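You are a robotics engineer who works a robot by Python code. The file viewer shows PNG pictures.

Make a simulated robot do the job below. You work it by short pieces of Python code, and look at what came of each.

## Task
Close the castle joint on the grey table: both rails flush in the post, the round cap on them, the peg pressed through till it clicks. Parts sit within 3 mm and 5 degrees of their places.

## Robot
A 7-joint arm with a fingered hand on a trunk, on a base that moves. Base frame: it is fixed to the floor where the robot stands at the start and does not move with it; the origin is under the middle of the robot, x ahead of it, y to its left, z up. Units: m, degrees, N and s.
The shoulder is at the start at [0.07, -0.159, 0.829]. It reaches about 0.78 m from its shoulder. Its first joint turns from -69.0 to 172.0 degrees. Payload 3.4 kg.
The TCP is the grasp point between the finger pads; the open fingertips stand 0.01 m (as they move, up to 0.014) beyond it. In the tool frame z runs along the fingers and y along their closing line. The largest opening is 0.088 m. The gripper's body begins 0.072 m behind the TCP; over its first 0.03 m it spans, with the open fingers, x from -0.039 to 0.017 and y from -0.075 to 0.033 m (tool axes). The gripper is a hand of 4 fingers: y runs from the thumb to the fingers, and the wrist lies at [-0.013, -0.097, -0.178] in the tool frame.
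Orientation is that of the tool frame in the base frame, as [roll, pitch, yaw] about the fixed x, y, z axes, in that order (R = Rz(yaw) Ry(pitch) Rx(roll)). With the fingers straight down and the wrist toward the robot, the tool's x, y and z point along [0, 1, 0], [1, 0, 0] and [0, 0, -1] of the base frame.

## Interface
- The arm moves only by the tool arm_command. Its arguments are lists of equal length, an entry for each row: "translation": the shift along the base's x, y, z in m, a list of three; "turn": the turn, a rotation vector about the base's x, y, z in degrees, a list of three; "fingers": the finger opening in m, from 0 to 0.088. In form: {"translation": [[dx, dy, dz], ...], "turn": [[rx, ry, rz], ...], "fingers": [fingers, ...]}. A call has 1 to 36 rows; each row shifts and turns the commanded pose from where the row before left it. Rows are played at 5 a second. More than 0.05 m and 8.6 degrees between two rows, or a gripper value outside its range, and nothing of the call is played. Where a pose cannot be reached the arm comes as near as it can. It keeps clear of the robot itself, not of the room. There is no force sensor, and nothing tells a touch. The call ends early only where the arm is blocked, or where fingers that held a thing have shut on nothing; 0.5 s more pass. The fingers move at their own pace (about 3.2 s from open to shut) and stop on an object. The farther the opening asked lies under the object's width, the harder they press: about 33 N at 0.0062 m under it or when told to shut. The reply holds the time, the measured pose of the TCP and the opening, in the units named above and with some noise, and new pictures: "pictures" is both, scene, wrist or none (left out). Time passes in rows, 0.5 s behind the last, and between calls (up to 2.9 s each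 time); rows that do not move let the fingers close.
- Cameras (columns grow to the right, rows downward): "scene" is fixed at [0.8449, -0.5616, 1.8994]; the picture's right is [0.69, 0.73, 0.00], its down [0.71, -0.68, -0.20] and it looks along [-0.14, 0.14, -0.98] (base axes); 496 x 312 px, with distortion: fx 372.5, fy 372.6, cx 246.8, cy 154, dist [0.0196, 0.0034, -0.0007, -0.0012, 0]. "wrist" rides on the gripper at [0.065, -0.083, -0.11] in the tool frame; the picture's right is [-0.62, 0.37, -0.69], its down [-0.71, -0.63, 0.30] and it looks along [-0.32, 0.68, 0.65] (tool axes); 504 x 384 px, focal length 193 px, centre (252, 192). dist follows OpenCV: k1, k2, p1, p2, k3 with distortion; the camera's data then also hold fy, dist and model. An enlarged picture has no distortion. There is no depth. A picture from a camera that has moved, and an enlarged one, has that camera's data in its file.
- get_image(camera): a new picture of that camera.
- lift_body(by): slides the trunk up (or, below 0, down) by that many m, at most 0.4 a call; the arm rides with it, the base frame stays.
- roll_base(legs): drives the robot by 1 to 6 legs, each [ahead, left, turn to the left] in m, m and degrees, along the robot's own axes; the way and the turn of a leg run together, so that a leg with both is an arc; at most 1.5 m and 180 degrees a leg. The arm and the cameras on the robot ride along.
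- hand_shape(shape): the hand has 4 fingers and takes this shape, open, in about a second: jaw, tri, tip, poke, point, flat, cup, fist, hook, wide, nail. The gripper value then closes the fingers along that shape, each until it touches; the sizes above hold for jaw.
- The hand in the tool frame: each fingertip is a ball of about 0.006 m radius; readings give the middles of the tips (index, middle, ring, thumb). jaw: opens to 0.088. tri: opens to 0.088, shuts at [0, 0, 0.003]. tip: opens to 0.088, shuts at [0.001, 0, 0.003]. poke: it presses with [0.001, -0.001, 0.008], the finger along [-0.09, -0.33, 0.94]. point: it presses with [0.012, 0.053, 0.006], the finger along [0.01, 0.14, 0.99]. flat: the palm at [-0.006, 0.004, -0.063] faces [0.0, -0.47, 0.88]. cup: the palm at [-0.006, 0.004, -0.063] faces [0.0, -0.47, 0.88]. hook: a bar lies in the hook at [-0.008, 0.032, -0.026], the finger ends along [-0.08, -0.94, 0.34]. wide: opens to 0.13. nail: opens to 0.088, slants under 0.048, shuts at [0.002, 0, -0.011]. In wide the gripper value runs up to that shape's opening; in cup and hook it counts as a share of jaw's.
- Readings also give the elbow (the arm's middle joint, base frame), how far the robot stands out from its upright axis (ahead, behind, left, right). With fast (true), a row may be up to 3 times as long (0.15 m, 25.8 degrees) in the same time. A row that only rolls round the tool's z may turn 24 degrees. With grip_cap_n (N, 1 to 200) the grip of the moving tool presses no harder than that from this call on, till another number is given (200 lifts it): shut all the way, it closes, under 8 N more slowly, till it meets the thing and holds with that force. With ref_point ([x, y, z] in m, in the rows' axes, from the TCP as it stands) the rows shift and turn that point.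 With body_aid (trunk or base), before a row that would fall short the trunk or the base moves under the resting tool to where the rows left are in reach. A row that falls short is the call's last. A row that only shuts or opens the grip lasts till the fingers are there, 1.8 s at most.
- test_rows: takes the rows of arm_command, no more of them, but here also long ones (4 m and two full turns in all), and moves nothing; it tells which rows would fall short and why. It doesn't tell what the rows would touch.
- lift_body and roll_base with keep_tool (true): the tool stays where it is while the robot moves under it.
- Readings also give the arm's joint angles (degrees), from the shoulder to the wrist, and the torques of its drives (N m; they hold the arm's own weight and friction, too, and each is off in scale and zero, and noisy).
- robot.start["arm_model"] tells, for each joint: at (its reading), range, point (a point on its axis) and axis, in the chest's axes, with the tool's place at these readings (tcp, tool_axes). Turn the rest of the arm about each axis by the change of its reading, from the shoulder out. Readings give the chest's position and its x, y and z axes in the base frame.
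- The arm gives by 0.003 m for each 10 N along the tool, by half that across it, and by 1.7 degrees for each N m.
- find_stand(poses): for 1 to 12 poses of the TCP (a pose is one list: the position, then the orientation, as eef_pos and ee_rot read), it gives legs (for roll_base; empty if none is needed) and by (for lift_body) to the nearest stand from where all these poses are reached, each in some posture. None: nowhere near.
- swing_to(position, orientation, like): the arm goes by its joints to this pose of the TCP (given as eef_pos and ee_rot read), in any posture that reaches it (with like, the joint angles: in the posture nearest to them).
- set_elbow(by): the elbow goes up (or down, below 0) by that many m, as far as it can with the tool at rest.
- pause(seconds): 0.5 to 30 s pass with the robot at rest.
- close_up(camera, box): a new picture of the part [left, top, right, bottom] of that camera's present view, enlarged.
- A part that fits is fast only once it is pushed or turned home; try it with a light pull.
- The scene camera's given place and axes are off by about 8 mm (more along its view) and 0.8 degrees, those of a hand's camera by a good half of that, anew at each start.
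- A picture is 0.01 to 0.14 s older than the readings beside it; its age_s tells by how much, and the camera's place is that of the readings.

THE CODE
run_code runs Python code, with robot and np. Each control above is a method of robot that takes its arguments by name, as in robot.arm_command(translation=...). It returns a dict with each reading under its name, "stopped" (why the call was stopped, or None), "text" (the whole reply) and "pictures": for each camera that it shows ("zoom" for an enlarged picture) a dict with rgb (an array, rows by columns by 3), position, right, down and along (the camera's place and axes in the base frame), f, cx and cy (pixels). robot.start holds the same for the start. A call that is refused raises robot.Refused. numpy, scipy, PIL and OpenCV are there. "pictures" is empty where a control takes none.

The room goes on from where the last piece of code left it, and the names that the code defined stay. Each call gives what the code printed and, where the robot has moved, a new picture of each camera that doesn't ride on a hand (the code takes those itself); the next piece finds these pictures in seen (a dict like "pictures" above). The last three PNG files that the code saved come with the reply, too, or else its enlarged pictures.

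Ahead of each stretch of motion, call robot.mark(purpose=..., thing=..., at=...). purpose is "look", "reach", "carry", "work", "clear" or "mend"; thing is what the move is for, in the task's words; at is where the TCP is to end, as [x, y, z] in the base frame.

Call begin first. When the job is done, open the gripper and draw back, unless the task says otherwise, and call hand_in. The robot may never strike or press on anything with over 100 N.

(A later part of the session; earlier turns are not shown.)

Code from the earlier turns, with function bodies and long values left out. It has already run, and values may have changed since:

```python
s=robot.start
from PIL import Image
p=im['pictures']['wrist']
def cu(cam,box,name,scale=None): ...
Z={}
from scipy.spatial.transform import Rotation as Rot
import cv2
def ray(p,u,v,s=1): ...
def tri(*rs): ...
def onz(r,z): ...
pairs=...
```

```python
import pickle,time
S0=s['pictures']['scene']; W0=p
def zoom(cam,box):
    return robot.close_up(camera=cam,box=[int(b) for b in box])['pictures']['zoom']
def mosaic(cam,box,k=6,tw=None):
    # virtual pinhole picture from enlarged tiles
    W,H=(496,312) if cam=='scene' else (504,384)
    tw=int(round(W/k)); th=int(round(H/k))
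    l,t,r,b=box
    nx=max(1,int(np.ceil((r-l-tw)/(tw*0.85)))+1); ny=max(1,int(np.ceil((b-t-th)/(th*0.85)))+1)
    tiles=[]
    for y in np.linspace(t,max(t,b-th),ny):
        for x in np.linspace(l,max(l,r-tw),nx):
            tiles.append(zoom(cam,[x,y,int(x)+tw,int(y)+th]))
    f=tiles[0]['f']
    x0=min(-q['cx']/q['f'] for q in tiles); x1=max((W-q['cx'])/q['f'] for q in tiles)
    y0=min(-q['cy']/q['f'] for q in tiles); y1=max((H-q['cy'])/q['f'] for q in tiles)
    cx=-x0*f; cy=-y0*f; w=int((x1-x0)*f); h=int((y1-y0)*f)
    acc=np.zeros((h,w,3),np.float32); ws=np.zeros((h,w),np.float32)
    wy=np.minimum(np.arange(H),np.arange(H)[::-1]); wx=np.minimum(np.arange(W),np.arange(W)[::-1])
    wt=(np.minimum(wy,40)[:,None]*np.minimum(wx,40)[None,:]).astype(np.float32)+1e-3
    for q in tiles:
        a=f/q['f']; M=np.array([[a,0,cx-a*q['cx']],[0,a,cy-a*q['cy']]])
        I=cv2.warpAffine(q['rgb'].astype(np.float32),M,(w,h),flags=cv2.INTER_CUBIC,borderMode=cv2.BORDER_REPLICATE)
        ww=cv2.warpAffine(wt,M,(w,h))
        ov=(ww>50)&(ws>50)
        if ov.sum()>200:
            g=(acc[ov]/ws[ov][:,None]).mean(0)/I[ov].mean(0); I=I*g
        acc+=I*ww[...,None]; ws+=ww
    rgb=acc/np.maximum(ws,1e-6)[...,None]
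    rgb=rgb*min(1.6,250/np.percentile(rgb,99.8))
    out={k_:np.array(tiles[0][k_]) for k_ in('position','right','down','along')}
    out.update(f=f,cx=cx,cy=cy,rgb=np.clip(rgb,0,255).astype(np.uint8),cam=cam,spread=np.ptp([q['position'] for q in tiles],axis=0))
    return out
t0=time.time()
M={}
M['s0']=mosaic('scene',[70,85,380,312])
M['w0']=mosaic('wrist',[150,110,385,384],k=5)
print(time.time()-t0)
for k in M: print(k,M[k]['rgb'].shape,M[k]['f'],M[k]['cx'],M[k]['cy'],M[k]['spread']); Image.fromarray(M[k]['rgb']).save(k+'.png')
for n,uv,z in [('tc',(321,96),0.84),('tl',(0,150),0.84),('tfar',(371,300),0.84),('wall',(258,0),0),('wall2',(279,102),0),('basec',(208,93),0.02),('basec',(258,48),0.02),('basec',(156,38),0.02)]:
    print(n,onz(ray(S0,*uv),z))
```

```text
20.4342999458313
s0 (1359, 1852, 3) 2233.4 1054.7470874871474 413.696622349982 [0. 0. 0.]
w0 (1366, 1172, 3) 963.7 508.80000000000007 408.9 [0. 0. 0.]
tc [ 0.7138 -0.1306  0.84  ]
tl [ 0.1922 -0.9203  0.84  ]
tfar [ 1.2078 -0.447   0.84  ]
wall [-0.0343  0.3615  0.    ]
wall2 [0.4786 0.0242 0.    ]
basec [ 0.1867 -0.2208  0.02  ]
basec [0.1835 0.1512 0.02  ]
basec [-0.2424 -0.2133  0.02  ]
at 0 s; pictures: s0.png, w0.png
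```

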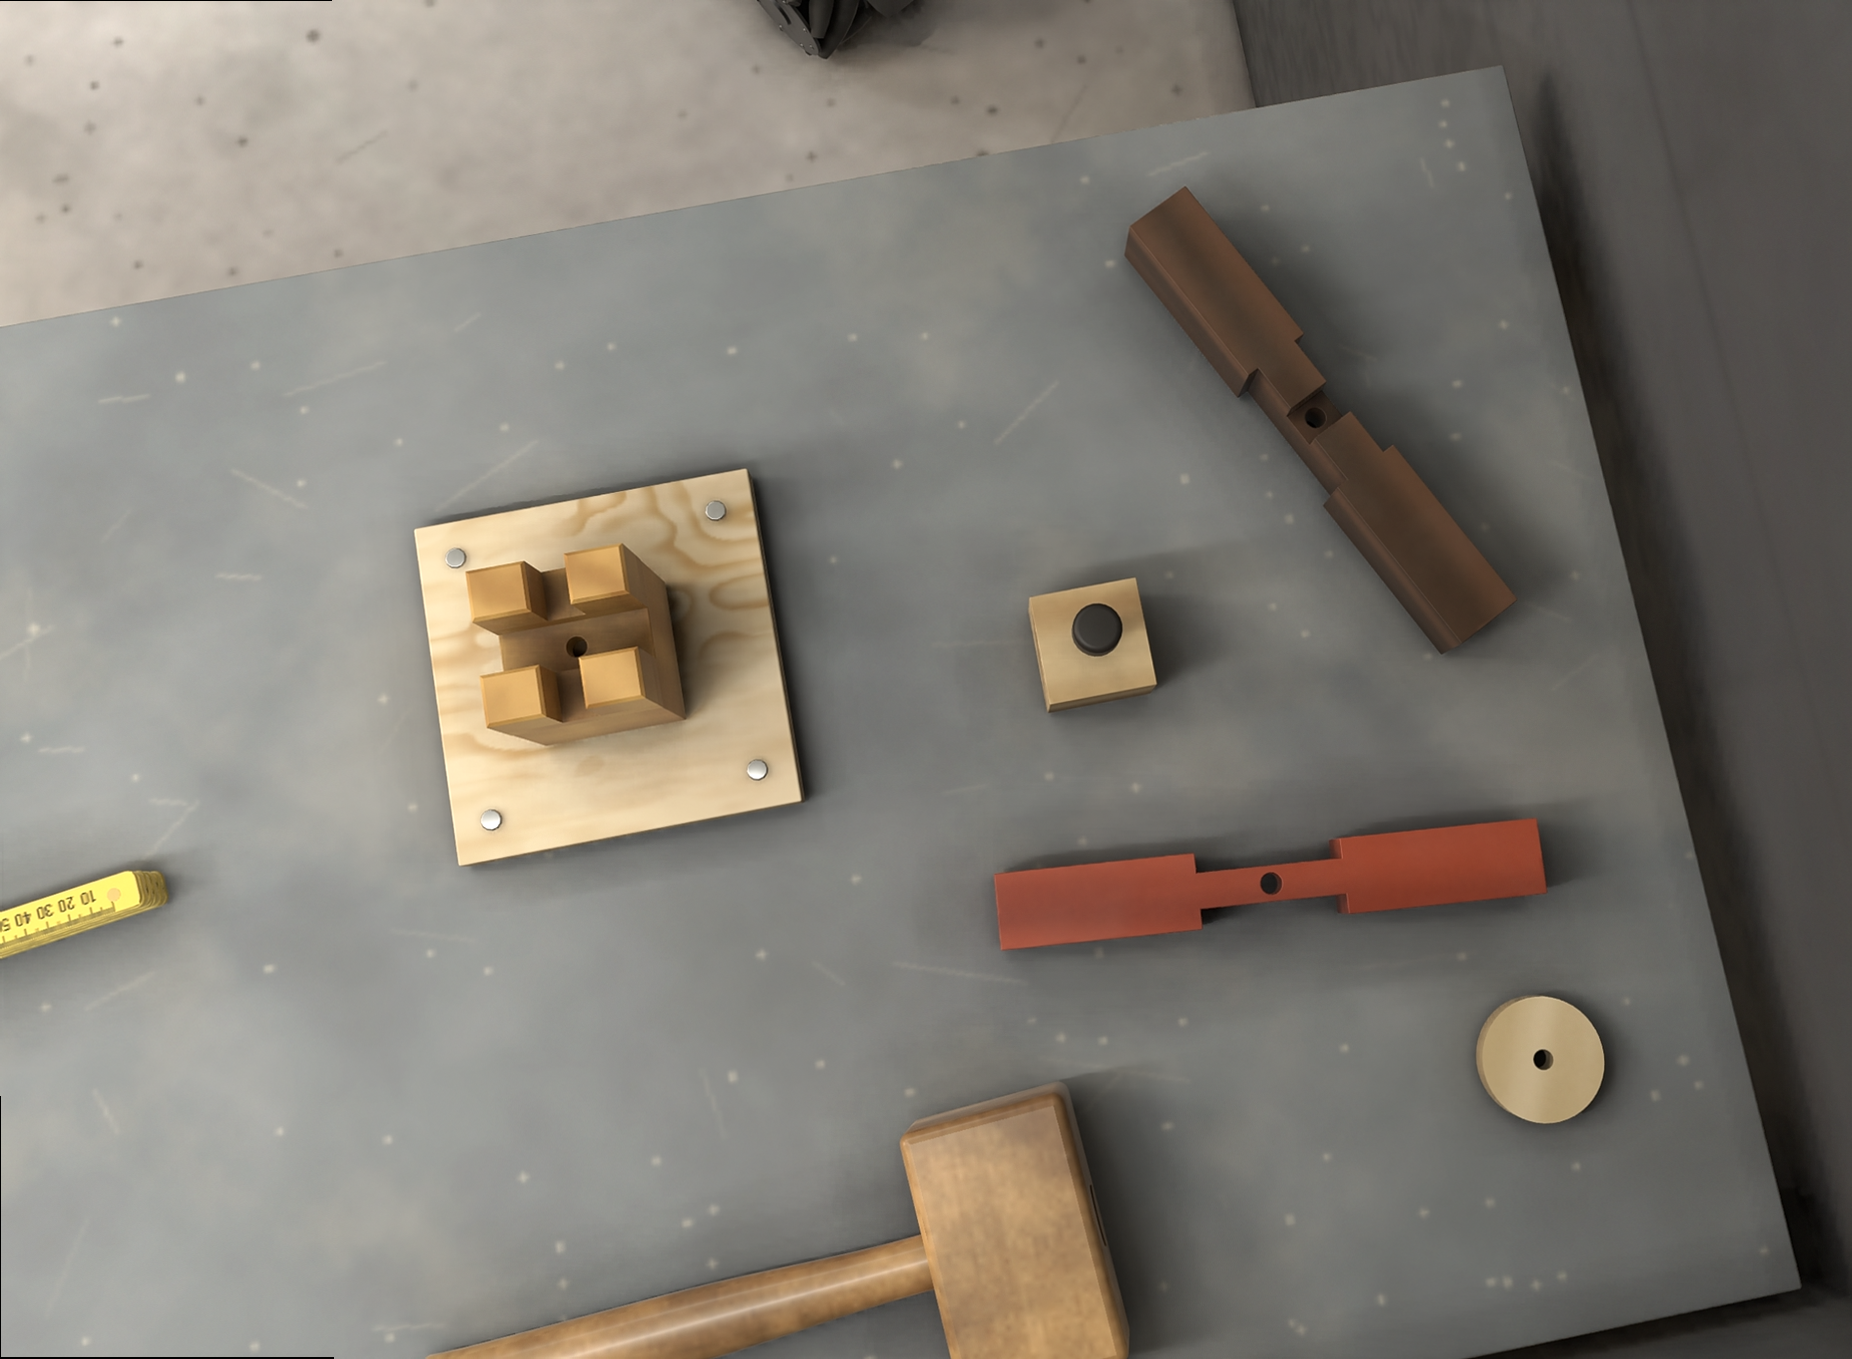

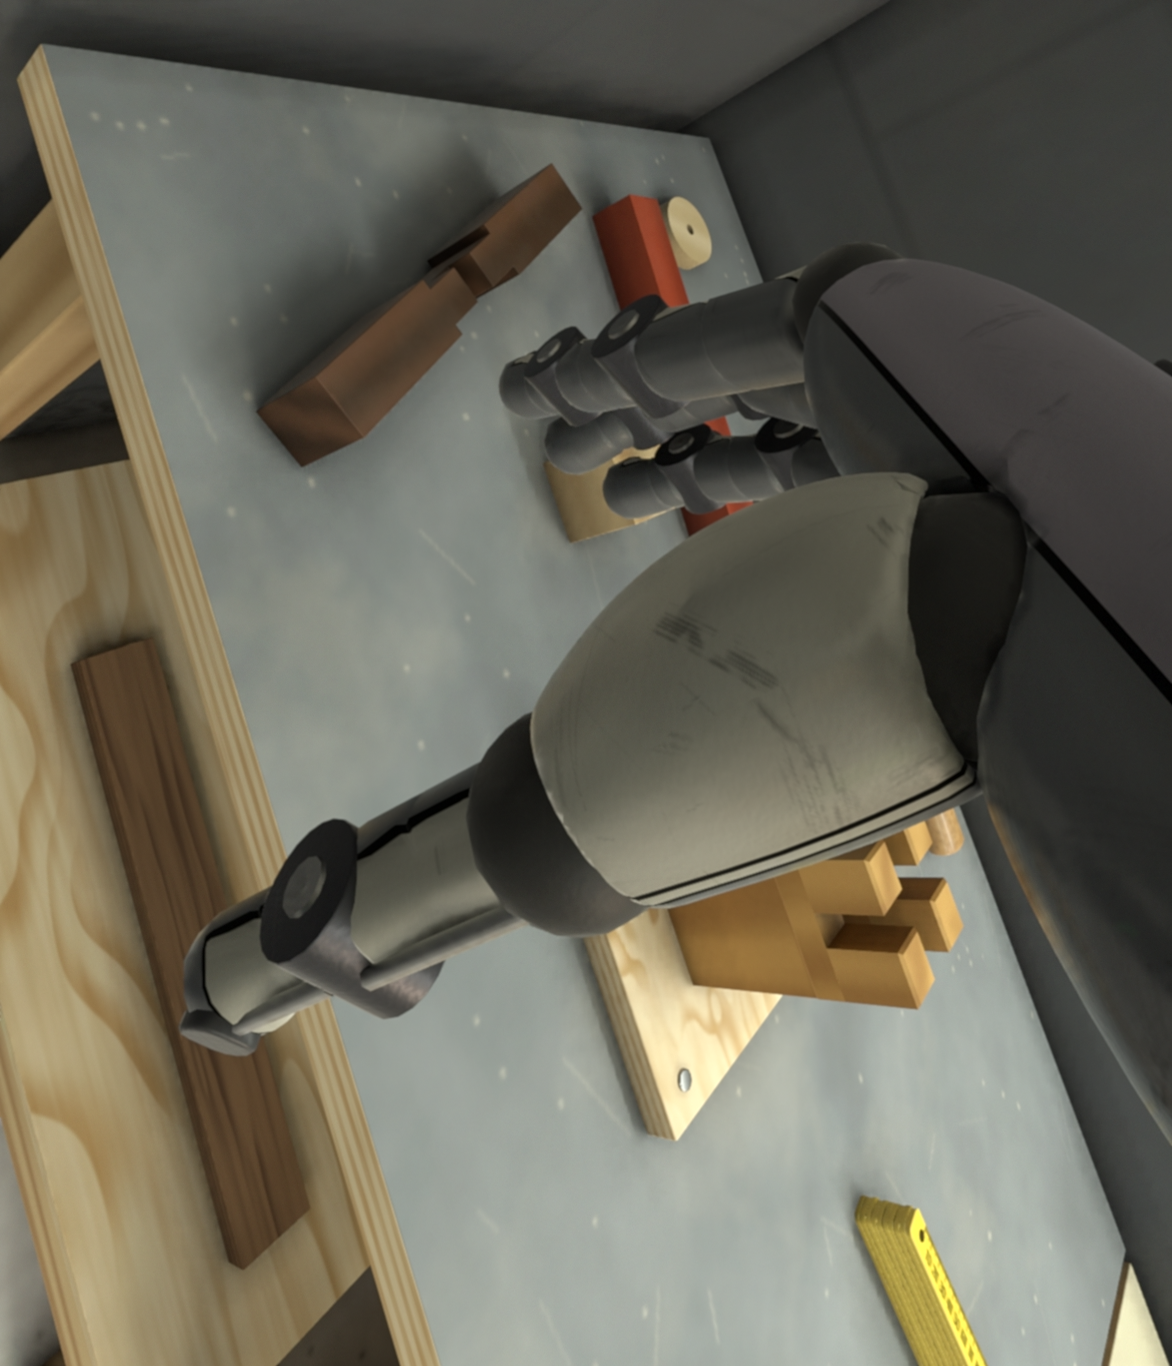

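```python
from scipy.optimize import least_squares
from scipy import ndimage as ndi
def Rz(a): a=np.radians(a); return np.array([[np.cos(a),-np.sin(a),0],[np.sin(a),np.cos(a),0],[0,0,1]])
def rv(v): return Rot.from_rotvec(np.radians(v)).as_matrix()
P={'scene':np.zeros(6),'wrist':np.zeros(6),'n_w0':np.zeros(6),'tz':np.array([0.84]),
 'post':np.array([0.635,-0.65,56.5]),'postd':np.array([0.035,0.14,0.012,0.009,0.05,0.04,0.08,0.012,0.002,0.002]), # hw,top,sa,sb,da,db,hp,tp,ch,cv
 'dark':np.array([0.783,-0.32,-6.5]),'darkd':np.array([0.123,0.017,0.05,0.036,0.011,0.009,0.02]), # L,W,H,nl,nw,notch half,notch depth
 'red':np.array([0.92,-0.48,52.]),'redd':np.array([0.123,0.017,0.04,0.036,0.008,0.012,0.02]),
 'cap':np.array([1.06,-0.45]),'capd':np.array([0.028,0.02,0.0045]),
 'blk':np.array([0.79,-0.46,56.5]),'blkd':np.array([0.025,0.04]),
 'tab':np.array([0.7138,-0.1306,56.5,0.59])}
PRI={'scene':np.array([.005,.005,.008,.5,.5,.5]),'wrist':np.array([.003,.003,.005,.3,.3,.3])}
NOISE=np.array([.0005,.0005,.0005,.08,.08,.08])
def campose(P,vn):
    v=M[vn]; R=np.array([v['right'],v['down'],v['along']]).T
    U,_,Vt=np.linalg.svd(R); R=U@Vt
    d=P[v['cam']]+P.get('n_'+vn,0)
    return v['position']+R@d[:3],R@rv(d[3:])
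def proj(P,vn,X,cp=None):
    o,R=cp or campose(P,vn); v=M[vn]; Y=(np.atleast_2d(X)-o)@R
    return np.c_[v['cx']+v['f']*Y[:,0]/Y[:,2],v['cy']+v['f']*Y[:,1]/Y[:,2]]
def vray(P,vn,u,v_):
    o,R=campose(P,vn); v=M[vn]; d=R@np.array([(u-v['cx'])/v['f'],(v_-v['cy'])/v['f'],1]); return o,d/np.linalg.norm(d)
def W_(P,o,l):
    q=P[o]; return np.atleast_2d(l)@Rz(q[2] if len(q)>2 else 0).T+np.array([q[0],q[1],P['tz'][0]])
def rc(o,sx,sy,top,neck=False):
    return lambda P:W_(P,o,[sx*P[o+'d'][3 if neck else 0],sy*P[o+'d'][1],P[o+'d'][2]*top])
pl=lambda sx,sy,t=1:(lambda P:W_(P,'post',[sx*P['postd'][6],sy*P['postd'][6],P['postd'][7]*t]))
pb=lambda sx,sy:(lambda P:W_(P,'post',[sx*P['postd'][0],sy*P['postd'][0],P['postd'][7]]))
pt=lambda sx,sy:(lambda P:W_(P,'post',[sx*P['postd'][0],sy*P['postd'][0],P['postd'][1]-0.002]))
bk=lambda sx,sy,t:(lambda P:W_(P,'blk',[sx*P['blkd'][0],sy*P['blkd'][0],P['blkd'][1]*t]))
OBS=[('s0',rc('dark',-1,1,1),1186,186),('s0',rc('dark',-1,-1,1),1131,227),('s0',rc('dark',-1,-1,0),1125,254),('s0',rc('dark',1,1,1),1515,600),('s0',rc('dark',1,-1,1),1460,643),('s0',rc('dark',1,-1,0),1442,654),
('s0',rc('dark',-1,1,1,1),1303,336),('s0',rc('dark',1,1,1,1),1393,445),('s0',rc('dark',-1,-1,0,1),1238,397),('s0',rc('dark',1,-1,0,1),1324,506),
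('w0',rc('dark',-1,1,1),317,377),('w0',rc('dark',-1,-1,1),363,435),('w0',rc('dark',-1,-1,0),303,466),('w0',rc('dark',-1,1,0),257,411),('w0',rc('dark',1,1,1),552,163),('w0',rc('dark',1,-1,1),582,208),('w0',rc('dark',-1,-1,1,1),462,333),
('s0',rc('red',-1,1,1),994,874),('s0',rc('red',-1,-1,1),1001,950),('s0',rc('red',1,1,1),1536,819),('s0',rc('red',1,-1,1),1547,892),('s0',rc('red',-1,1,1,1),1194,853),('s0',rc('red',1,-1,1,1),1349,913),
('w0',rc('red',1,1,1),631,195),('w0',rc('red',1,-1,1),657,199),('w0',rc('red',1,1,0),594,216),
('s0',pl(-1,1),414,529),('s0',pl(1,1),746,468),('s0',pl(1,-1),802,801),('s0',pl(-1,-1),459,865),('w0',pl(-1,1),677,1140),('w0',pl(-1,1,0),649,1133),
('s0',pb(-1,-1),547,745),('s0',pb(1,-1),685,719),('s0',pb(1,1),665,583),('w0',pb(-1,1),693,984),
('s0',pt(-1,1),466,572),('s0',pt(1,1),623,544),('s0',pt(-1,-1),488,728),('s0',pt(1,-1),645,696),('w0',pt(-1,1),918,1008),('w0',pt(-1,-1),963,924),
('s0',lambda P:W_(P,'cap',[0,0,P['capd'][1]]),1543,1059),('w0',lambda P:W_(P,'cap',[0,0,P['capd'][1]]),690,230),
('s0',bk(-1,1,1),1030,597),('s0',bk(1,1,1),1136,578),('s0',bk(1,-1,1),1157,685),('s0',bk(-1,-1,0),1048,712),('w0',bk(-1,1,0),572,543),('w0',bk(-1,1,1),636,523),('w0',bk(1,1,0),544,463),
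('s0',lambda P:W_(P,'tab',[0,0,0]),1503,66),('w0',lambda P:W_(P,'tab',[0,0,0]),42,43),('s0',lambda P:W_(P,'tab',[0,-P['tab'][3],0]),1801,1288),('w0',lambda P:W_(P,'tab',[0,-P['tab'][3],0]),708,138)]
SPK={}; EDG={}; EXTRA=[]
def solve(keys,views=None,corner=1.5,verbose=True,nfev=30):
    P0={k:v.copy() for k,v in P.items()}
    def unpack(x):
        Q=dict(P0);i=0
        for k in keys: n=len(P0[k]);Q[k]=x[i:i+n];i+=n
        return Q
    def parts(Q):
        out={}
        cps={vn:campose(Q,vn) for vn in (views or M)}
        c=[(proj(Q,vn,f(Q),cps[vn])[0]-(u,v))/corner for vn,f,u,v in OBS if vn in cps]
        if c: out['corner']=np.concatenate(c)
        o,R=campose(Q,'s0'); v0=M['s0']
        for vn,(a,b) in SPK.items():
            if vn not in cps: continue
            d=np.c_[(a[:,0]-v0['cx'])/v0['f'],(a[:,1]-v0['cy'])/v0['f'],np.ones(len(a))]@R.T
            X=o+d*((Q['tz'][0]-o[2])/d[:,2])[:,None]
            out['spk'+vn]=((proj(Q,vn,X,cps[vn])-b)/0.7).ravel()
        for (vn,on),(fn,idx,t,uv,nr,sg) in EDG.items():
            if vn not in cps: continue
            E=fn(Q); X=E[idx,0]*(1-t[:,None])+E[idx,1]*t[:,None]
            out[vn+on]=((proj(Q,vn,X,cps[vn])-uv)*nr).sum(1)/sg
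        return out
    def res(x):
        Q=unpack(x); r=list(parts(Q).values())
        r=[np.sign(a)*np.sqrt(np.log1p(a*a)) if ROB else a for a in r]
        for k in keys:
            if k in PRI: r.append(Q[k]/PRI[k])
            elif k.startswith('n_'): r.append(Q[k]/NOISE)
            else: r.append((Q[k]-P0[k])/(0.01 if k.endswith('d') and k!='red' else 10))
        for f in EXTRA: r.append(np.atleast_1d(f(Q)))
        return np.concatenate(r)
    x0=np.concatenate([P[k] for k in keys])
    r=least_squares(res,x0,x_scale='jac',max_nfev=nfev)
    Q=unpack(r.x); P.update({k:Q[k].copy() for k in keys})
    sd=unpack(np.sqrt(np.diag(np.linalg.inv(r.jac.T@r.jac))))
    if verbose:
        for k in keys: print(k,P[k],'+-',sd[k])
        print({k:(len(v),round(float(np.median(np.abs(v))),2)) for k,v in parts(P).items()})
ROB=False
solve(list(P))
def blobs(vn,sig=(2,6),th=3):
    g=M[vn]['rgb'].astype(np.float32).mean(2)
    d=cv2.GaussianBlur(g,(0,0),sig[0])-cv2.GaussianBlur(g,(0,0),sig[1])
    mx=(d==ndi.maximum_filter(d,9))&(d>th); out=[]
    for y,x in zip(*np.nonzero(mx)):
        if min(x,y)<8 or x>=g.shape[1]-8 or y>=g.shape[0]-8: continue
        h=np.array([[d[y,x+2]+d[y,x-2]-2*d[y,x],(d[y+2,x+2]+d[y-2,x-2]-d[y+2,x-2]-d[y-2,x+2])/4],[0,d[y+2,x]+d[y-2,x]-2*d[y,x]]])/4;h[1,0]=h[0,1]
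        e=np.linalg.eigvalsh(h)
        if e[1]>=0 or e[0]/e[1]>3.5: continue
        c=M[vn]['rgb'][y-7:y+8,x-7:x+8].astype(float)
        if np.ptp(c,axis=2).max()>30 or np.ptp(c.mean(2))>70: continue
        gr=np.array([d[y,x+1]-d[y,x-1],d[y+1,x]-d[y-1,x]])/2
        out.append(np.array([x,y])-np.linalg.solve(h,gr))
    return np.array(out)
B0=blobs('s0')
def match(vn,tol=4,sig=(2,6),th=3):
    B=blobs(vn,sig,th); X=np.array([onz(vray(P,'s0',*b),P['tz'][0]) for b in B0]); U=proj(P,vn,X)
    D=np.linalg.norm(U[:,None]-B[None],axis=2); j=D.argmin(1); ok=D.min(1)<tol
    SPK[vn]=(B0[ok],B[j[ok]]); print(vn,len(B0),len(B),ok.sum(),np.median(B[j[ok]]-U[ok],axis=0))
match('w0'); ROB=True
solve(list(P))
```

```text
scene [-0.0026 -0.0061 -0.009   0.6882  1.1044 -0.177 ] +- [0.0036 0.0041 0.0069 0.1456 0.1593 0.2539]
wrist [-0.     -0.0003  0.0075  0.1468 -0.0103  0.0186] +- [0.003  0.0027 0.0039 0.1916 0.1715 0.1932]
n_w0 [-0.     -0.      0.0001  0.0104 -0.0007  0.0013] +- [0.0005 0.0005 0.0005 0.0783 0.0781 0.0783]
tz [0.8527] +- [0.0054]
post [ 0.6348 -0.6243 57.2254] +- [0.0038 0.0041 0.2958]
postd [0.0323 0.1379 0.012  0.009  0.05   0.04   0.0787 0.0168 0.002  0.002 ] +- [0.0003 0.0014 0.01   0.01   0.01   0.01   0.0007 0.0009 0.01   0.01  ]
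dark [ 0.7795 -0.3058 -6.4313] +- [0.0042 0.0032 0.2681]
darkd [0.123  0.0162 0.0477 0.0332 0.011  0.009  0.02  ] +- [0.0011 0.0002 0.0008 0.0004 0.01   0.01   0.01  ]
red [ 0.9171 -0.4726 52.1661] +- [0.005  0.0037 0.2921]
redd [0.123  0.0164 0.035  0.0331 0.008  0.012  0.02  ] +- [0.0012 0.0003 0.0011 0.0006 0.01   0.01   0.01  ]
cap [ 1.0588 -0.4362] +- [0.0061 0.004 ]
capd [0.028  0.0132 0.0045] +- [0.01   0.0016 0.01  ]
blk [ 0.7842 -0.4565 56.9413] +- [0.0042 0.0035 0.5824]
blkd [0.0245 0.0485] +- [0.0003 0.0012]
tab [ 0.7143 -0.1011 57.1371  0.5908] +- [0.0041 0.0037 0.2682 0.0054]
{'corner': (110, 0.31)}
w0 152 119 44 [-1.6036 -0.1682]
scene [-0.0031 -0.0071 -0.0095  0.5543  1.1662 -0.1692] +- [0.0033 0.004  0.0069 0.0818 0.0926 0.2383]
wrist [ 0.0001 -0.0004  0.0085  0.1438 -0.013  -0.0188] +- [0.003  0.0027 0.0038 0.1765 0.1071 0.1675]
n_w0 [ 0.     -0.      0.0001  0.0102 -0.0009 -0.0013] +- [0.0005 0.0005 0.0005 0.0781 0.0775 0.078 ]
tz [0.8505] +- [0.0049]
post [ 0.636  -0.625  57.2426] +- [0.0036 0.004  0.2927]
postd [0.0324 0.1394 0.012  0.009  0.05   0.04   0.0788 0.0181 0.002  0.002 ] +- [0.0003 0.0013 0.01   0.01   0.01   0.01   0.0007 0.0007 0.01   0.01  ]
dark [ 0.7811 -0.3061 -6.3653] +- [0.0039 0.003  0.2683]
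darkd [0.1231 0.0162 0.0487 0.0333 0.011  0.009  0.02  ] +- [0.0011 0.0002 0.0006 0.0005 0.01   0.01   0.01  ]
red [ 0.9188 -0.473  52.1497] +- [0.0047 0.0036 0.2902]
redd [0.1233 0.0165 0.036  0.0332 0.008  0.012  0.02  ] +- [0.0011 0.0003 0.001  0.0006 0.01   0.01   0.01  ]
cap [ 1.0609 -0.4366] +- [0.0057 0.0038]
capd [0.028  0.0139 0.0045] +- [0.01   0.0014 0.01  ]
blk [ 0.7857 -0.457  56.9353] +- [0.0039 0.0033 0.613 ]
blkd [0.0245 0.0498] +- [0.0003 0.0011]
tab [ 0.716  -0.101  57.1573  0.5921] +- [0.0037 0.0034 0.2563 0.0052]
{'corner': (110, 0.27), 'spkw0': (88, 0.19)}
at 0 s; pictures: none, as the robot has not moved
```

```python
def loop(pts): return [(pts[i],pts[(i+1)%len(pts)]) for i in range(len(pts))]
def rail_geo(d,up):
    L,W,H,nl,nw,nh,nd=d; E=[]
    for sx in(-1,1):
        for z in(0,H):
            E.append(([sx*L,-W,z],[sx*L,W,z]))
            for sy in(-1,1):
                E.append(([sx*L,sy*W,z],[sx*nl,sy*W,z])); E.append(([sx*nl,sy*W,z],[sx*nl,sy*nw,z]))
        zn,zo,zf=(H,0,H-nd) if up else (0,H,nd)
        for sy in(-1,1):
            E+= [([sx*L,sy*W,0],[sx*L,sy*W,H]),([sx*nl,sy*W,0],[sx*nl,sy*W,H]),([sx*nl,sy*nw,0],[sx*nl,sy*nw,H]),
                 ([sx*nl,sy*nw,zn],[sx*nh,sy*nw,zn]),([sx*nl,sy*nw,zo],[0,sy*nw,zo]),([sx*nh,sy*nw,zn],[sx*nh,sy*nw,zf]),([sx*nh,sy*nw,zf],[0,sy*nw,zf])]
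        E+=[([sx*nh,-nw,zn],[sx*nh,nw,zn]),([sx*nh,-nw,zf],[sx*nh,nw,zf])]
    B=[([-L,-W,0],[-nl,W,H]),([nl,-W,0],[L,W,H]),([-nl-.001,-nw,0],[-nh,nw,H]),([nh,-nw,0],[nl+.001,nw,H]),([-nh-.001,-nw,0 if up else nd],[nh+.001,nw,H-nd if up else H])]
    return np.array(E,float),np.array(B,float)
def post_geo(d):
    hw,top,sa,sb,da,db,hp,tp,ch,cv=d; E=[];B=[]; zt=top-cv
    for sx in(-1,1):
        for sy in(-1,1):
            E+=loop([[sx*sb,sy*sa,zt],[sx*hw,sy*sa,zt],[sx*hw,sy*hw,zt],[sx*sb,sy*hw,zt]])
            E+=loop([[sx*(sb+ch),sy*(sa+ch),top],[sx*(hw-ch),sy*(sa+ch),top],[sx*(hw-ch),sy*(hw-ch),top],[sx*(sb+ch),sy*(hw-ch),top]])
            E+=[([sx*hw,sy*hw,zt],[sx*hw,sy*hw,tp]),([sx*hw,sy*sa,zt],[sx*hw,sy*sa,top-da]),([sx*sb,sy*hw,zt],[sx*sb,sy*hw,top-db]),([sx*sb,sy*sa,zt],[sx*sb,sy*sa,top-db]),([sx*sb,sy*sa,top-db],[sx*sb,sy*hw,top-db])]
            a=np.array([[sx*sb,sy*sa,tp],[sx*hw,sy*hw,zt]]);B.append((a.min(0),a.max(0)))
        E+=[([sx*hw,-sa,top-da],[sx*hw,sa,top-da]),([-hw,sx*sa,top-da],[hw,sx*sa,top-da]),([-sb,sx*hw,top-db],[sb,sx*hw,top-db]),([-sb,sx*sa,top-db],[sb,sx*sa,top-db])]
        a=np.array([[-hw,sx*sa,tp],[hw,sx*hw,top-db]]);B.append((a.min(0),a.max(0)))
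    E+=loop([[-hw,-hw,tp],[hw,-hw,tp],[hw,hw,tp],[-hw,hw,tp]])+loop([[-hp,-hp,tp],[hp,-hp,tp],[hp,hp,tp],[-hp,hp,tp]])
    B+=[([-hw,-hw,0],[hw,hw,top-da]),([-hp,-hp,0],[hp,hp,tp])]
    return np.array(E,float),np.array(B,float)
def blk_geo(d):
    h,H=d; c=[[-h,-h],[h,-h],[h,h],[-h,h]]
    return np.array(loop([a+[H] for a in c])+loop([a+[0] for a in c])+[(a+[0],a+[H]) for a in c],float),np.array([([-h,-h,0],[h,h,H])])
def circ(r,z,n=48): return loop([[r*np.cos(a),r*np.sin(a),z] for a in np.linspace(0,2*np.pi,n,endpoint=False)])
def cap_geo(d): return np.array(circ(d[0],d[1])+circ(d[2],d[1],24)),np.zeros((0,2,3))
GEO={'post':lambda P:post_geo(P['postd']),'dark':lambda P:rail_geo(P['darkd'],True),'red':lambda P:rail_geo(P['redd'],False),'blk':lambda P:blk_geo(P['blkd']),'cap':lambda P:cap_geo(P['capd'])}
def opose(P,o):
    q=P[o]
    if len(q)==6: return q[:3],Rz(q[3])@rv([q[4],q[5],0])   # x,y,z,yaw,roll,pitch
    return np.array([q[0],q[1],P['tz'][0]]),Rz(q[2] if len(q)>2 else 0)
def edges(P,o):
    t,R=opose(P,o); return GEO[o.split('@')[0]](P)[0]@R.T+t
def hidden(X,c,objs):
    h=np.zeros(len(X),bool)
    for o in objs:
        t,R=opose(P,o); Xl=(X-t)@R; D=(c-t)@R-Xl
        for lo,hi in GEO[o.split('@')[0]](P)[1]:
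            a=(lo+5e-5-Xl)/D;b=(hi-5e-5-Xl)/D; t0=np.minimum(a,b).max(1);t1=np.maximum(a,b).min(1)
            h|=(t1>np.maximum(t0,0))&(t0<1)
    return h
MASK={}
def samples(vn,o,objs,step=5):
    E=edges(P,o); cp=campose(P,vn); a=proj(P,vn,E[:,0]);b=proj(P,vn,E[:,1]); idx=[];t=[]
    for i in range(len(E)):
        n=min(150,max(1,int(np.linalg.norm(a[i]-b[i])/step))); idx+=[i]*n; t+=list((np.arange(n)+1)/(n+1))
    idx=np.array(idx);t=np.array(t); X=E[idx,0]*(1-t[:,None])+E[idx,1]*t[:,None]
    uv=proj(P,vn,X); h,w=M[vn]['rgb'].shape[:2]
    ok=~hidden(X,cp[0],objs)&(uv.min(1)>12)&(uv[:,0]<w-12)&(uv[:,1]<h-12)&(((X-cp[0])@cp[1])[:,2]>0.02)
    d=proj(P,vn,X+1e-3*(E[idx,1]-E[idx,0]))-uv; d/=np.linalg.norm(d,axis=1)[:,None]+1e-12
    return idx[ok],t[ok],uv[ok],np.c_[-d[:,1],d[:,0]][ok]
def measure(vn,objs,rng=3,only=None,sg=1.0,thr=2.5):
    I=M[vn].get('bl')
    if I is None: I=M[vn]['bl']=cv2.GaussianBlur(M[vn]['rgb'].astype(np.float32),(0,0),0.8)
    for o in (only or objs):
        idx,t,uv,nr=samples(vn,o,objs)
        EDG.pop((vn,o),None)
        if len(idx)==0: continue
        s_=np.arange(-rng-3,rng+3.01,0.25); Q=uv[:,None]+s_[None,:,None]*nr[:,None]
        C=np.stack([ndi.map_coordinates(I[...,c],[Q[...,1],Q[...,0]],order=1,mode='nearest') for c in range(3)],-1)
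        g=ndi.gaussian_filter1d(C,2,axis=1,order=1)*4
        y=g@[.299,.587,.114]; G=np.sqrt(y**2+0.15*((g-y[...,None])**2).sum(-1))
        G=G[:,12:-12]; j=G.argmax(1); ar=np.arange(len(j))
        ca=C[ar,j];cb=C[ar,j+24]; sat=lambda c:(c[:,0]-c[:,2])/(c[:,0]+8)
        ok=(j>0)&(j<G.shape[1]-1)&(G.max(1)>thr)
        if not o.startswith('peg'): ok&=np.maximum(sat(ca),sat(cb))>0.2
        jj=np.clip(j,1,G.shape[1]-2); den=G[ar,jj-1]+G[ar,jj+1]-2*G[ar,jj]
        off=s_[j+12]+0.25*np.clip(0.5*(G[ar,jj-1]-G[ar,jj+1])/np.minimum(den,-1e-6),-.5,.5)
        m=uv+off[:,None]*nr
        if vn in MASK: ok&=~MASK[vn][m[:,1].astype(int).clip(0,I.shape[0]-1),m[:,0].astype(int).clip(0,I.shape[1]-1)]
        if ok.sum()>3: EDG[(vn,o)]=((lambda Q,o=o:edges(Q,o)),idx[ok],t[ok],m[ok],nr[ok],sg)
def overlay(vn,objs,name,box=None,sc=1,only=None,pts=None):
    I=M[vn]['rgb']; l,t,r,b=box or (0,0,I.shape[1],I.shape[0])
    J=cv2.resize(I[t:b,l:r],None,fx=sc,fy=sc,interpolation=cv2.INTER_CUBIC).copy()
    for o in (only or objs):
        for u in samples(vn,o,objs,step=5/sc)[2]:
            q=np.round((u-(l,t)+.5)*sc-.5).astype(int)
            if 0<=q[0]<J.shape[1] and 0<=q[1]<J.shape[0]: J[q[1],q[0]]=(0,255,255)
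    if pts is not None:
        for u in proj(P,vn,pts): cv2.drawMarker(J,tuple(int(a) for a in np.round((u-(l,t)+.5)*sc-.5)),(0,255,0),cv2.MARKER_CROSS,12,1)
    Image.fromarray(J).save(name+'.png')
ALL=['post','dark','red','blk','cap']
P['postd'][[2,3,4,5,8,9]]=[0.011,0.008,0.048,0.036,0.0012,0.002]; P['darkd'][4:]=[0.0105,0.008,0.018]; P['redd'][4]=0.0075
for it,rng in enumerate([5,3,2]):
    for vn in ['s0','w0']: measure(vn,ALL,rng)
    solve(list(P),verbose=it==2)
overlay('s0',ALL,'a',(400,450,820,880),2.5); overlay('s0',ALL,'b',(970,170,1630,1140),1.5); overlay('w0',ALL,'c',(560,800,1000,1160),2.5)
```

```text
scene [-0.0042 -0.0067 -0.0096  0.5842  1.26   -0.2041] +- [0.0032 0.004  0.0068 0.022  0.0544 0.2364]
wrist [-0.0001 -0.0008  0.0084  0.1566 -0.0854 -0.0211] +- [0.003  0.0027 0.0038 0.1745 0.1061 0.1668]
n_w0 [-0.     -0.      0.0001  0.0111 -0.0061 -0.0015] +- [0.0005 0.0005 0.0005 0.0781 0.0775 0.078 ]
tz [0.8498] +- [0.0049]
post [ 0.6358 -0.6247 57.1903] +- [0.0035 0.0039 0.2429]
postd [0.0326 0.1386 0.0111 0.0082 0.0499 0.0355 0.0789 0.0174 0.0014 0.0014] +- [0.0003 0.0012 0.0001 0.0001 0.0007 0.0003 0.0007 0.0002 0.     0.0001]
dark [ 0.7808 -0.3051 -6.2623] +- [0.0037 0.0029 0.242 ]
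darkd [0.1235 0.0165 0.0491 0.0332 0.0107 0.0087 0.0165] +- [0.001  0.0001 0.0004 0.0003 0.0001 0.0001 0.0007]
red [ 0.919  -0.4723 52.1879] +- [0.0046 0.0035 0.2425]
redd [0.1238 0.0167 0.0348 0.0331 0.0079 0.0122 0.0201] +- [0.0011 0.0001 0.0003 0.0003 0.0001 0.01   0.01  ]
cap [ 1.0616 -0.4358] +- [0.0055 0.0038]
capd [0.0278 0.0135 0.0044] +- [0.0002 0.0002 0.0001]
blk [ 0.7856 -0.4563 57.2414] +- [0.0038 0.0032 0.3001]
blkd [0.0247 0.0493] +- [0.0002 0.0005]
tab [ 0.7162 -0.0999 57.167   0.5927] +- [0.0036 0.0033 0.254  0.0051]
{'corner': (110, 0.49), 'spkw0': (88, 0.31), 's0post': (709, 0.12), 's0dark': (378, 0.35), 's0red': (296, 0.1), 's0blk': (106, 0.08), 's0cap': (72, 0.12), 'w0post': (447, 0.32), 'w0dark': (257, 0.24), 'w0red': (93, 0.16), 'w0blk': (26, 0.66), 'w0cap': (71, 0.24)}
at 0 s; pictures: a.png, b.png, c.png
```

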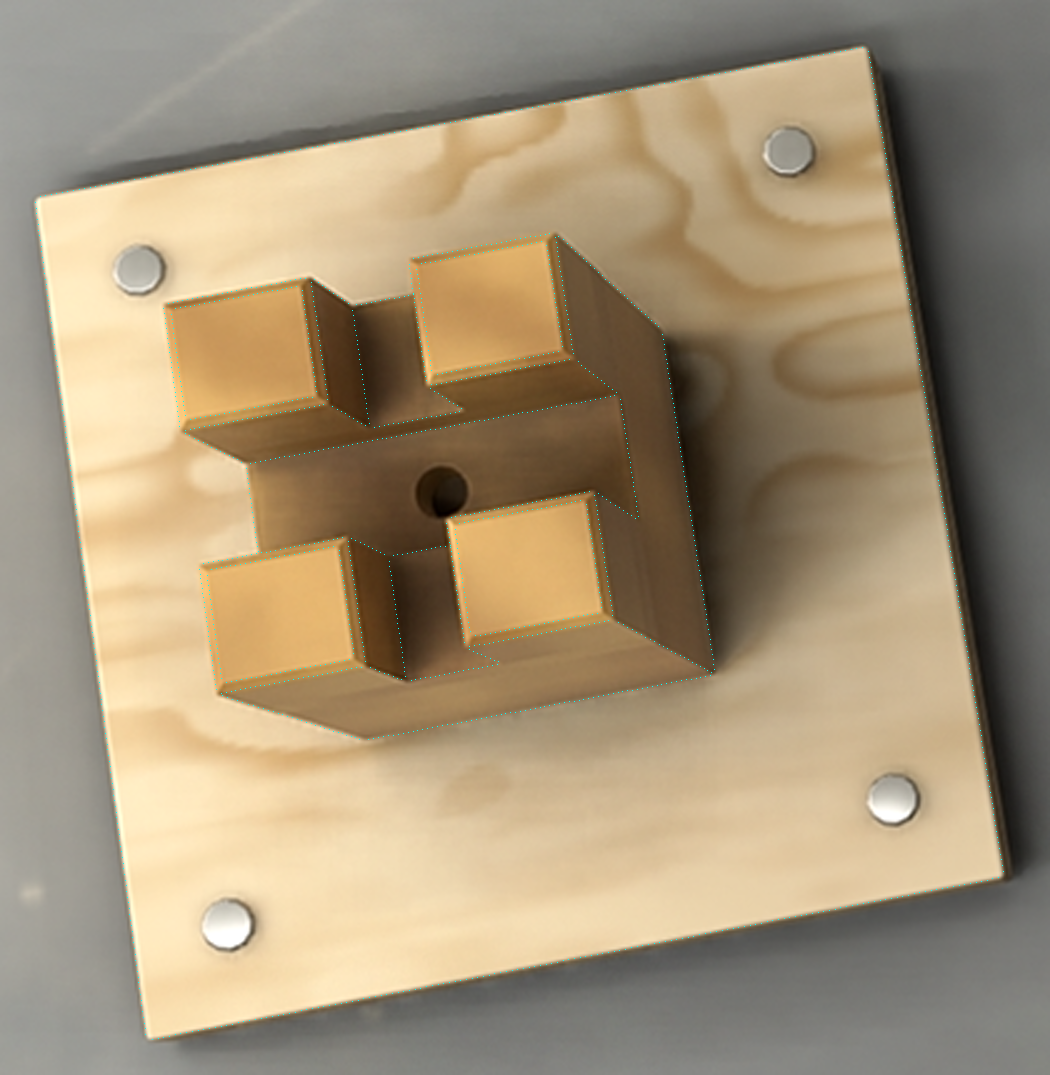

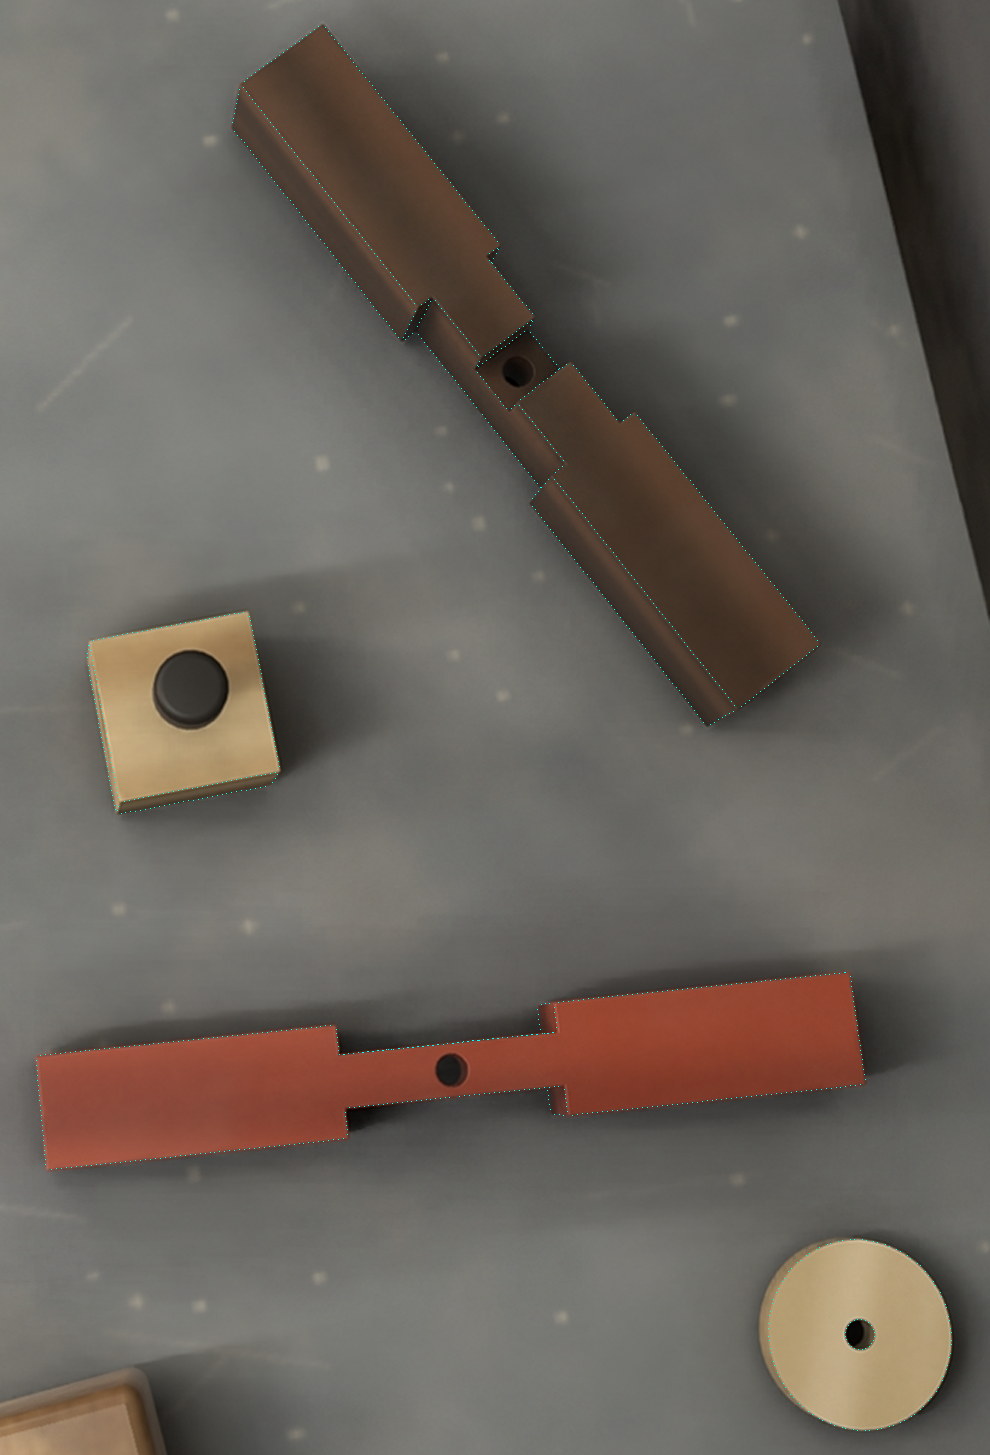

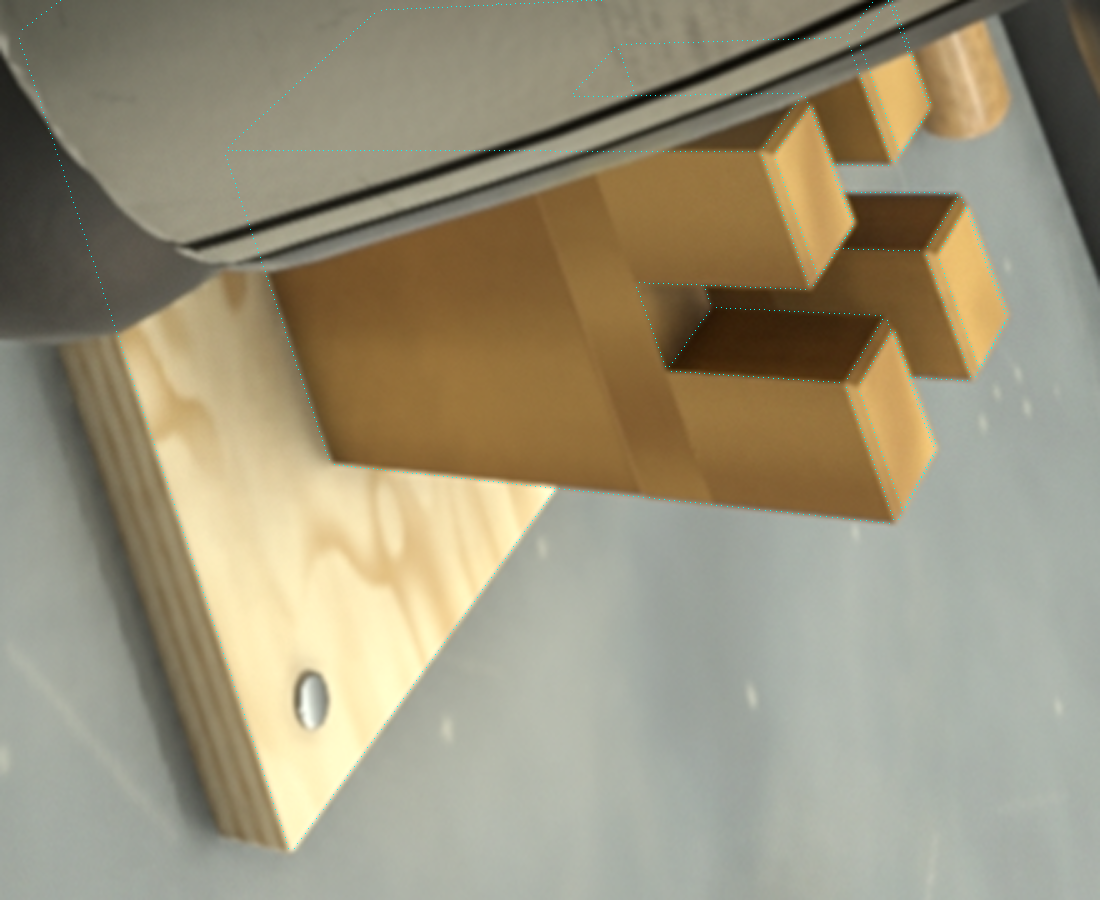

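```python
AM=s['arm_model']; AP=np.array(AM['point']);AA=np.array(AM['axis']);AA/=np.linalg.norm(AA,axis=1)[:,None];AQ=np.array(AM['at']);AR=np.array(AM['range'])
def rod(a,th):
    K=np.array([[0,-a[2],a[1]],[a[2],0,-a[0]],[-a[1],a[0],0]]);return np.eye(3)+np.sin(th)*K+(1-np.cos(th))*K@K
def fk(q):
    R=np.eye(3);t=np.zeros(3);ps=[];ax=[]
    for i in range(7):
        p_=R@AP[i]+t;a=R@AA[i];ps.append(p_);ax.append(a)
        D=rod(a,np.radians(q[i]-AQ[i]));R=D@R;t=D@(t-p_)+p_
    return R@np.array(AM['tcp'])+t,R@np.array(AM['tool_axes']).T,np.array(ps),np.array(ax)
def jac(q):
    p_,R,ps,ax=fk(q);return np.r_[np.cross(ax,p_-ps).T,ax.T],p_,R
def ik(pt_,Rt,q,n=60):
    q=np.array(q,float);mid=AR.mean(1);hr=np.ptp(AR,axis=1)/2
    for it in range(n):
        J,p_,R=jac(q);J[3:]*=.2
        e=np.r_[pt_-p_,.2*Rot.from_matrix(Rt@R.T).as_rotvec()]
        Ji=J.T@np.linalg.inv(J@J.T+1e-4*np.eye(6)); z=-0.15*((q-mid)/hr)**5*(it<n-4)
        dq=Ji@e+(np.eye(7)-Ji@J)@z; dq*=min(1,.25/(np.abs(dq).max()+1e-9))
        q=np.clip(q+np.degrees(dq),AR[:,0],AR[:,1])
    return q,np.linalg.norm(e)
def RT(psi): return Rot.from_euler('xyz',[180,0,90+psi],degrees=True).as_matrix()
TH=57.17-90; U_=Rz(TH)[:,0];Wv=Rz(TH)[:,1]
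uw=lambda X:np.array([np.dot(X[:2],U_[:2]),np.dot(X[:2],Wv[:2])])
for k in ALL+['tab']: print(k,uw(P[k]))
M['sf']=dict(S0,cam='scene')
print('wall',uw(onz(vray(P,'sf',258,0),0)),uw(onz(vray(P,'sf',279,102),0)),[onz(vray(P,'sf',*a),0.2) for a in[(205,81),(255,30),(154,25),(178,56),(235,65)]]); del M['sf']
poses={'dg':(W_(P,'dark',[-.056,0,.035])[0],-96.3),'dp':(W_(P,'post',[-.056,0,.19])[0],TH),'dp2':(W_(P,'post',[-.056,0,.125])[0],TH),
'rg':(W_(P,'red',[-.056,0,.022])[0],-37.8),'rp':(W_(P,'post',[0,-.056,.18])[0],TH+90),'rp2':(W_(P,'post',[0,-.056,.125])[0],TH+90),
'cg':(W_(P,'cap',[0,0,.01])[0],-15),'cp':(W_(P,'post',[0,0,.15])[0],-15),'pg':(W_(P,'blk',[0,0,.09])[0],-15),'pp':(W_(P,'post',[0,0,.26])[0],-15),'pp2':(W_(P,'post',[0,0,.16])[0],-15)}
def evalstand(u,w,hd,zc,verbose=False):
    c=u*U_+w*Wv+[0,0,zc];Rb=Rz(hd);q=AQ;worst=999
    for k,(X,psi) in poses.items():
        q,e=ik(Rb.T@(X-c),Rb.T@RT(psi),q,30)
        m=np.minimum(q-AR[:,0],AR[:,1]-q).min() if e<.002 else -e*1000
        worst=min(worst,m)
        if verbose: el=Rb@fk(q)[2][3]+c; print(k,q.round(0),round(e,4),'elbow',uw(el),el[2].round(3))
    return worst
out=[]
for u in(.30,.36,.40):
  for w in(-.1,0,.08):
    for hd in(TH-10,TH,TH+15,0):
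      for zc in(.9,1.0,1.1,1.2):
        out.append((round(evalstand(u,w,hd,zc),1),u,w,round(hd),zc))
out.sort(reverse=True);print(out[:25]);evalstand(*out[0][1:],True)
print(robot.find_stand(poses=[list(X)+[180,0,90+psi] for X,psi in poses.values()])['text'])
```

```text
post [ 0.873  -0.1802]
dark [0.8215 0.167 ]
red [1.0283 0.1014]
blk [0.9075 0.0425]
cap [1.1283 0.2094]
tab [0.6559 0.3044]
wall [-0.2624  0.3333] [0.3652 0.326 ] [array([ 0.196 , -0.1794,  0.2   ]), array([0.1644, 0.1901, 0.2   ]), array([-0.2019, -0.1643,  0.2   ]), array([ 0.0071, -0.188 ,  0.2   ]), array([ 0.2345, -0.0145,  0.2   ])]
[(np.float64(2.5), 0.36, 0.08, 0, 1.0), (np.float64(0.3), 0.36, 0.08, 0, 1.1), (np.float64(0.0), 0.4, 0.08, 0, 1.1), (np.float64(-5.3), 0.4, 0.08, 0, 1.0), (np.float64(-33.9), 0.36, 0, 0, 0.9), (np.float64(-41.0), 0.4, 0, 0, 1.0), (np.float64(-43.2), 0.4, 0.08, -33, 1.0), (np.float64(-46.3), 0.36, 0.08, -18, 1.0), (np.float64(-57.4), 0.4, 0.08, 0, 1.2), (np.float64(-57.4), 0.3, 0.08, 0, 1.0), (np.float64(-60.5), 0.4, 0.08, 0, 0.9), (np.float64(-65.5), 0.4, 0.08, -18, 1.0), (np.float64(-71.0), 0.3, 0, 0, 1.0), (np.float64(-74.1), 0.4, 0.08, -33, 1.1), (np.float64(-75.5), 0.36, 0, -18, 0.9), (np.float64(-76.7), 0.36, 0.08, -33, 1.0), (np.float64(-77.8), 0.3, 0, 0, 1.1), (np.float64(-79.3), 0.3, 0, 0, 0.9), (np.float64(-84.4), 0.36, 0.08, -33, 1.1), (np.float64(-87.8), 0.3, 0.08, -18, 1.1), (np.float64(-92.9), 0.4, -0.1, -18, 0.9), (np.float64(-94.5), 0.4, 0, 0, 0.9), (np.float64(-96.2), 0.36, 0.08, -18, 1.2), (np.float64(-97.1), 0.3, 0, 0, 1.2), (np.float64(-97.3), 0.4, -0.1, -18, 1.1)]
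dg [167. -13.  10. 123. -29. -58. 128.] 0.0 elbow [0.5421 0.0912] 1.258
dp [168.   6. -81.  98.  47. -55. -66.] 0.0 elbow [ 0.5887 -0.0284] 1.268
dp2 [144.   8. -91. 106.  78. -66. -88.] 0.0 elbow [0.6752 0.0184] 1.221
rg [130. -12. -49.  95.  73. -30. -38.] 0.0 elbow [0.6736 0.1374] 1.165
rp [ 155.   39.  -57.   45.   35. -109. -116.] 0.0 elbow [ 0.6926 -0.124 ] 1.178
rp2 [ 153.   38.  -59.   56.   37. -101. -124.] 0.0 elbow [ 0.6975 -0.1156] 1.178
cg [104.   2. -51.  30.  57. -48. -14.] 0.0 elbow [0.7529 0.1069] 1.049
cp [149.   2. -87. 106.  71. -72. -94.] 0.0 elbow [0.6464 0.0299] 1.239
pg [156. -18. -47. 120.  76. -41. -73.] 0.0 elbow [0.5769 0.1126] 1.24
pp [151.   1. -95.  88.  65. -86. -79.] 0.0 elbow [0.6332 0.0265] 1.247
pp2 [143.   2. -93. 104.  76. -79. -95.] 0.0 elbow [0.6661 0.0446] 1.223
legs: [[0.3, -0.225, 0.0], [0.0, 0.0, 30.0]]
by: 0.3
at 0 s; pictures: scene
```

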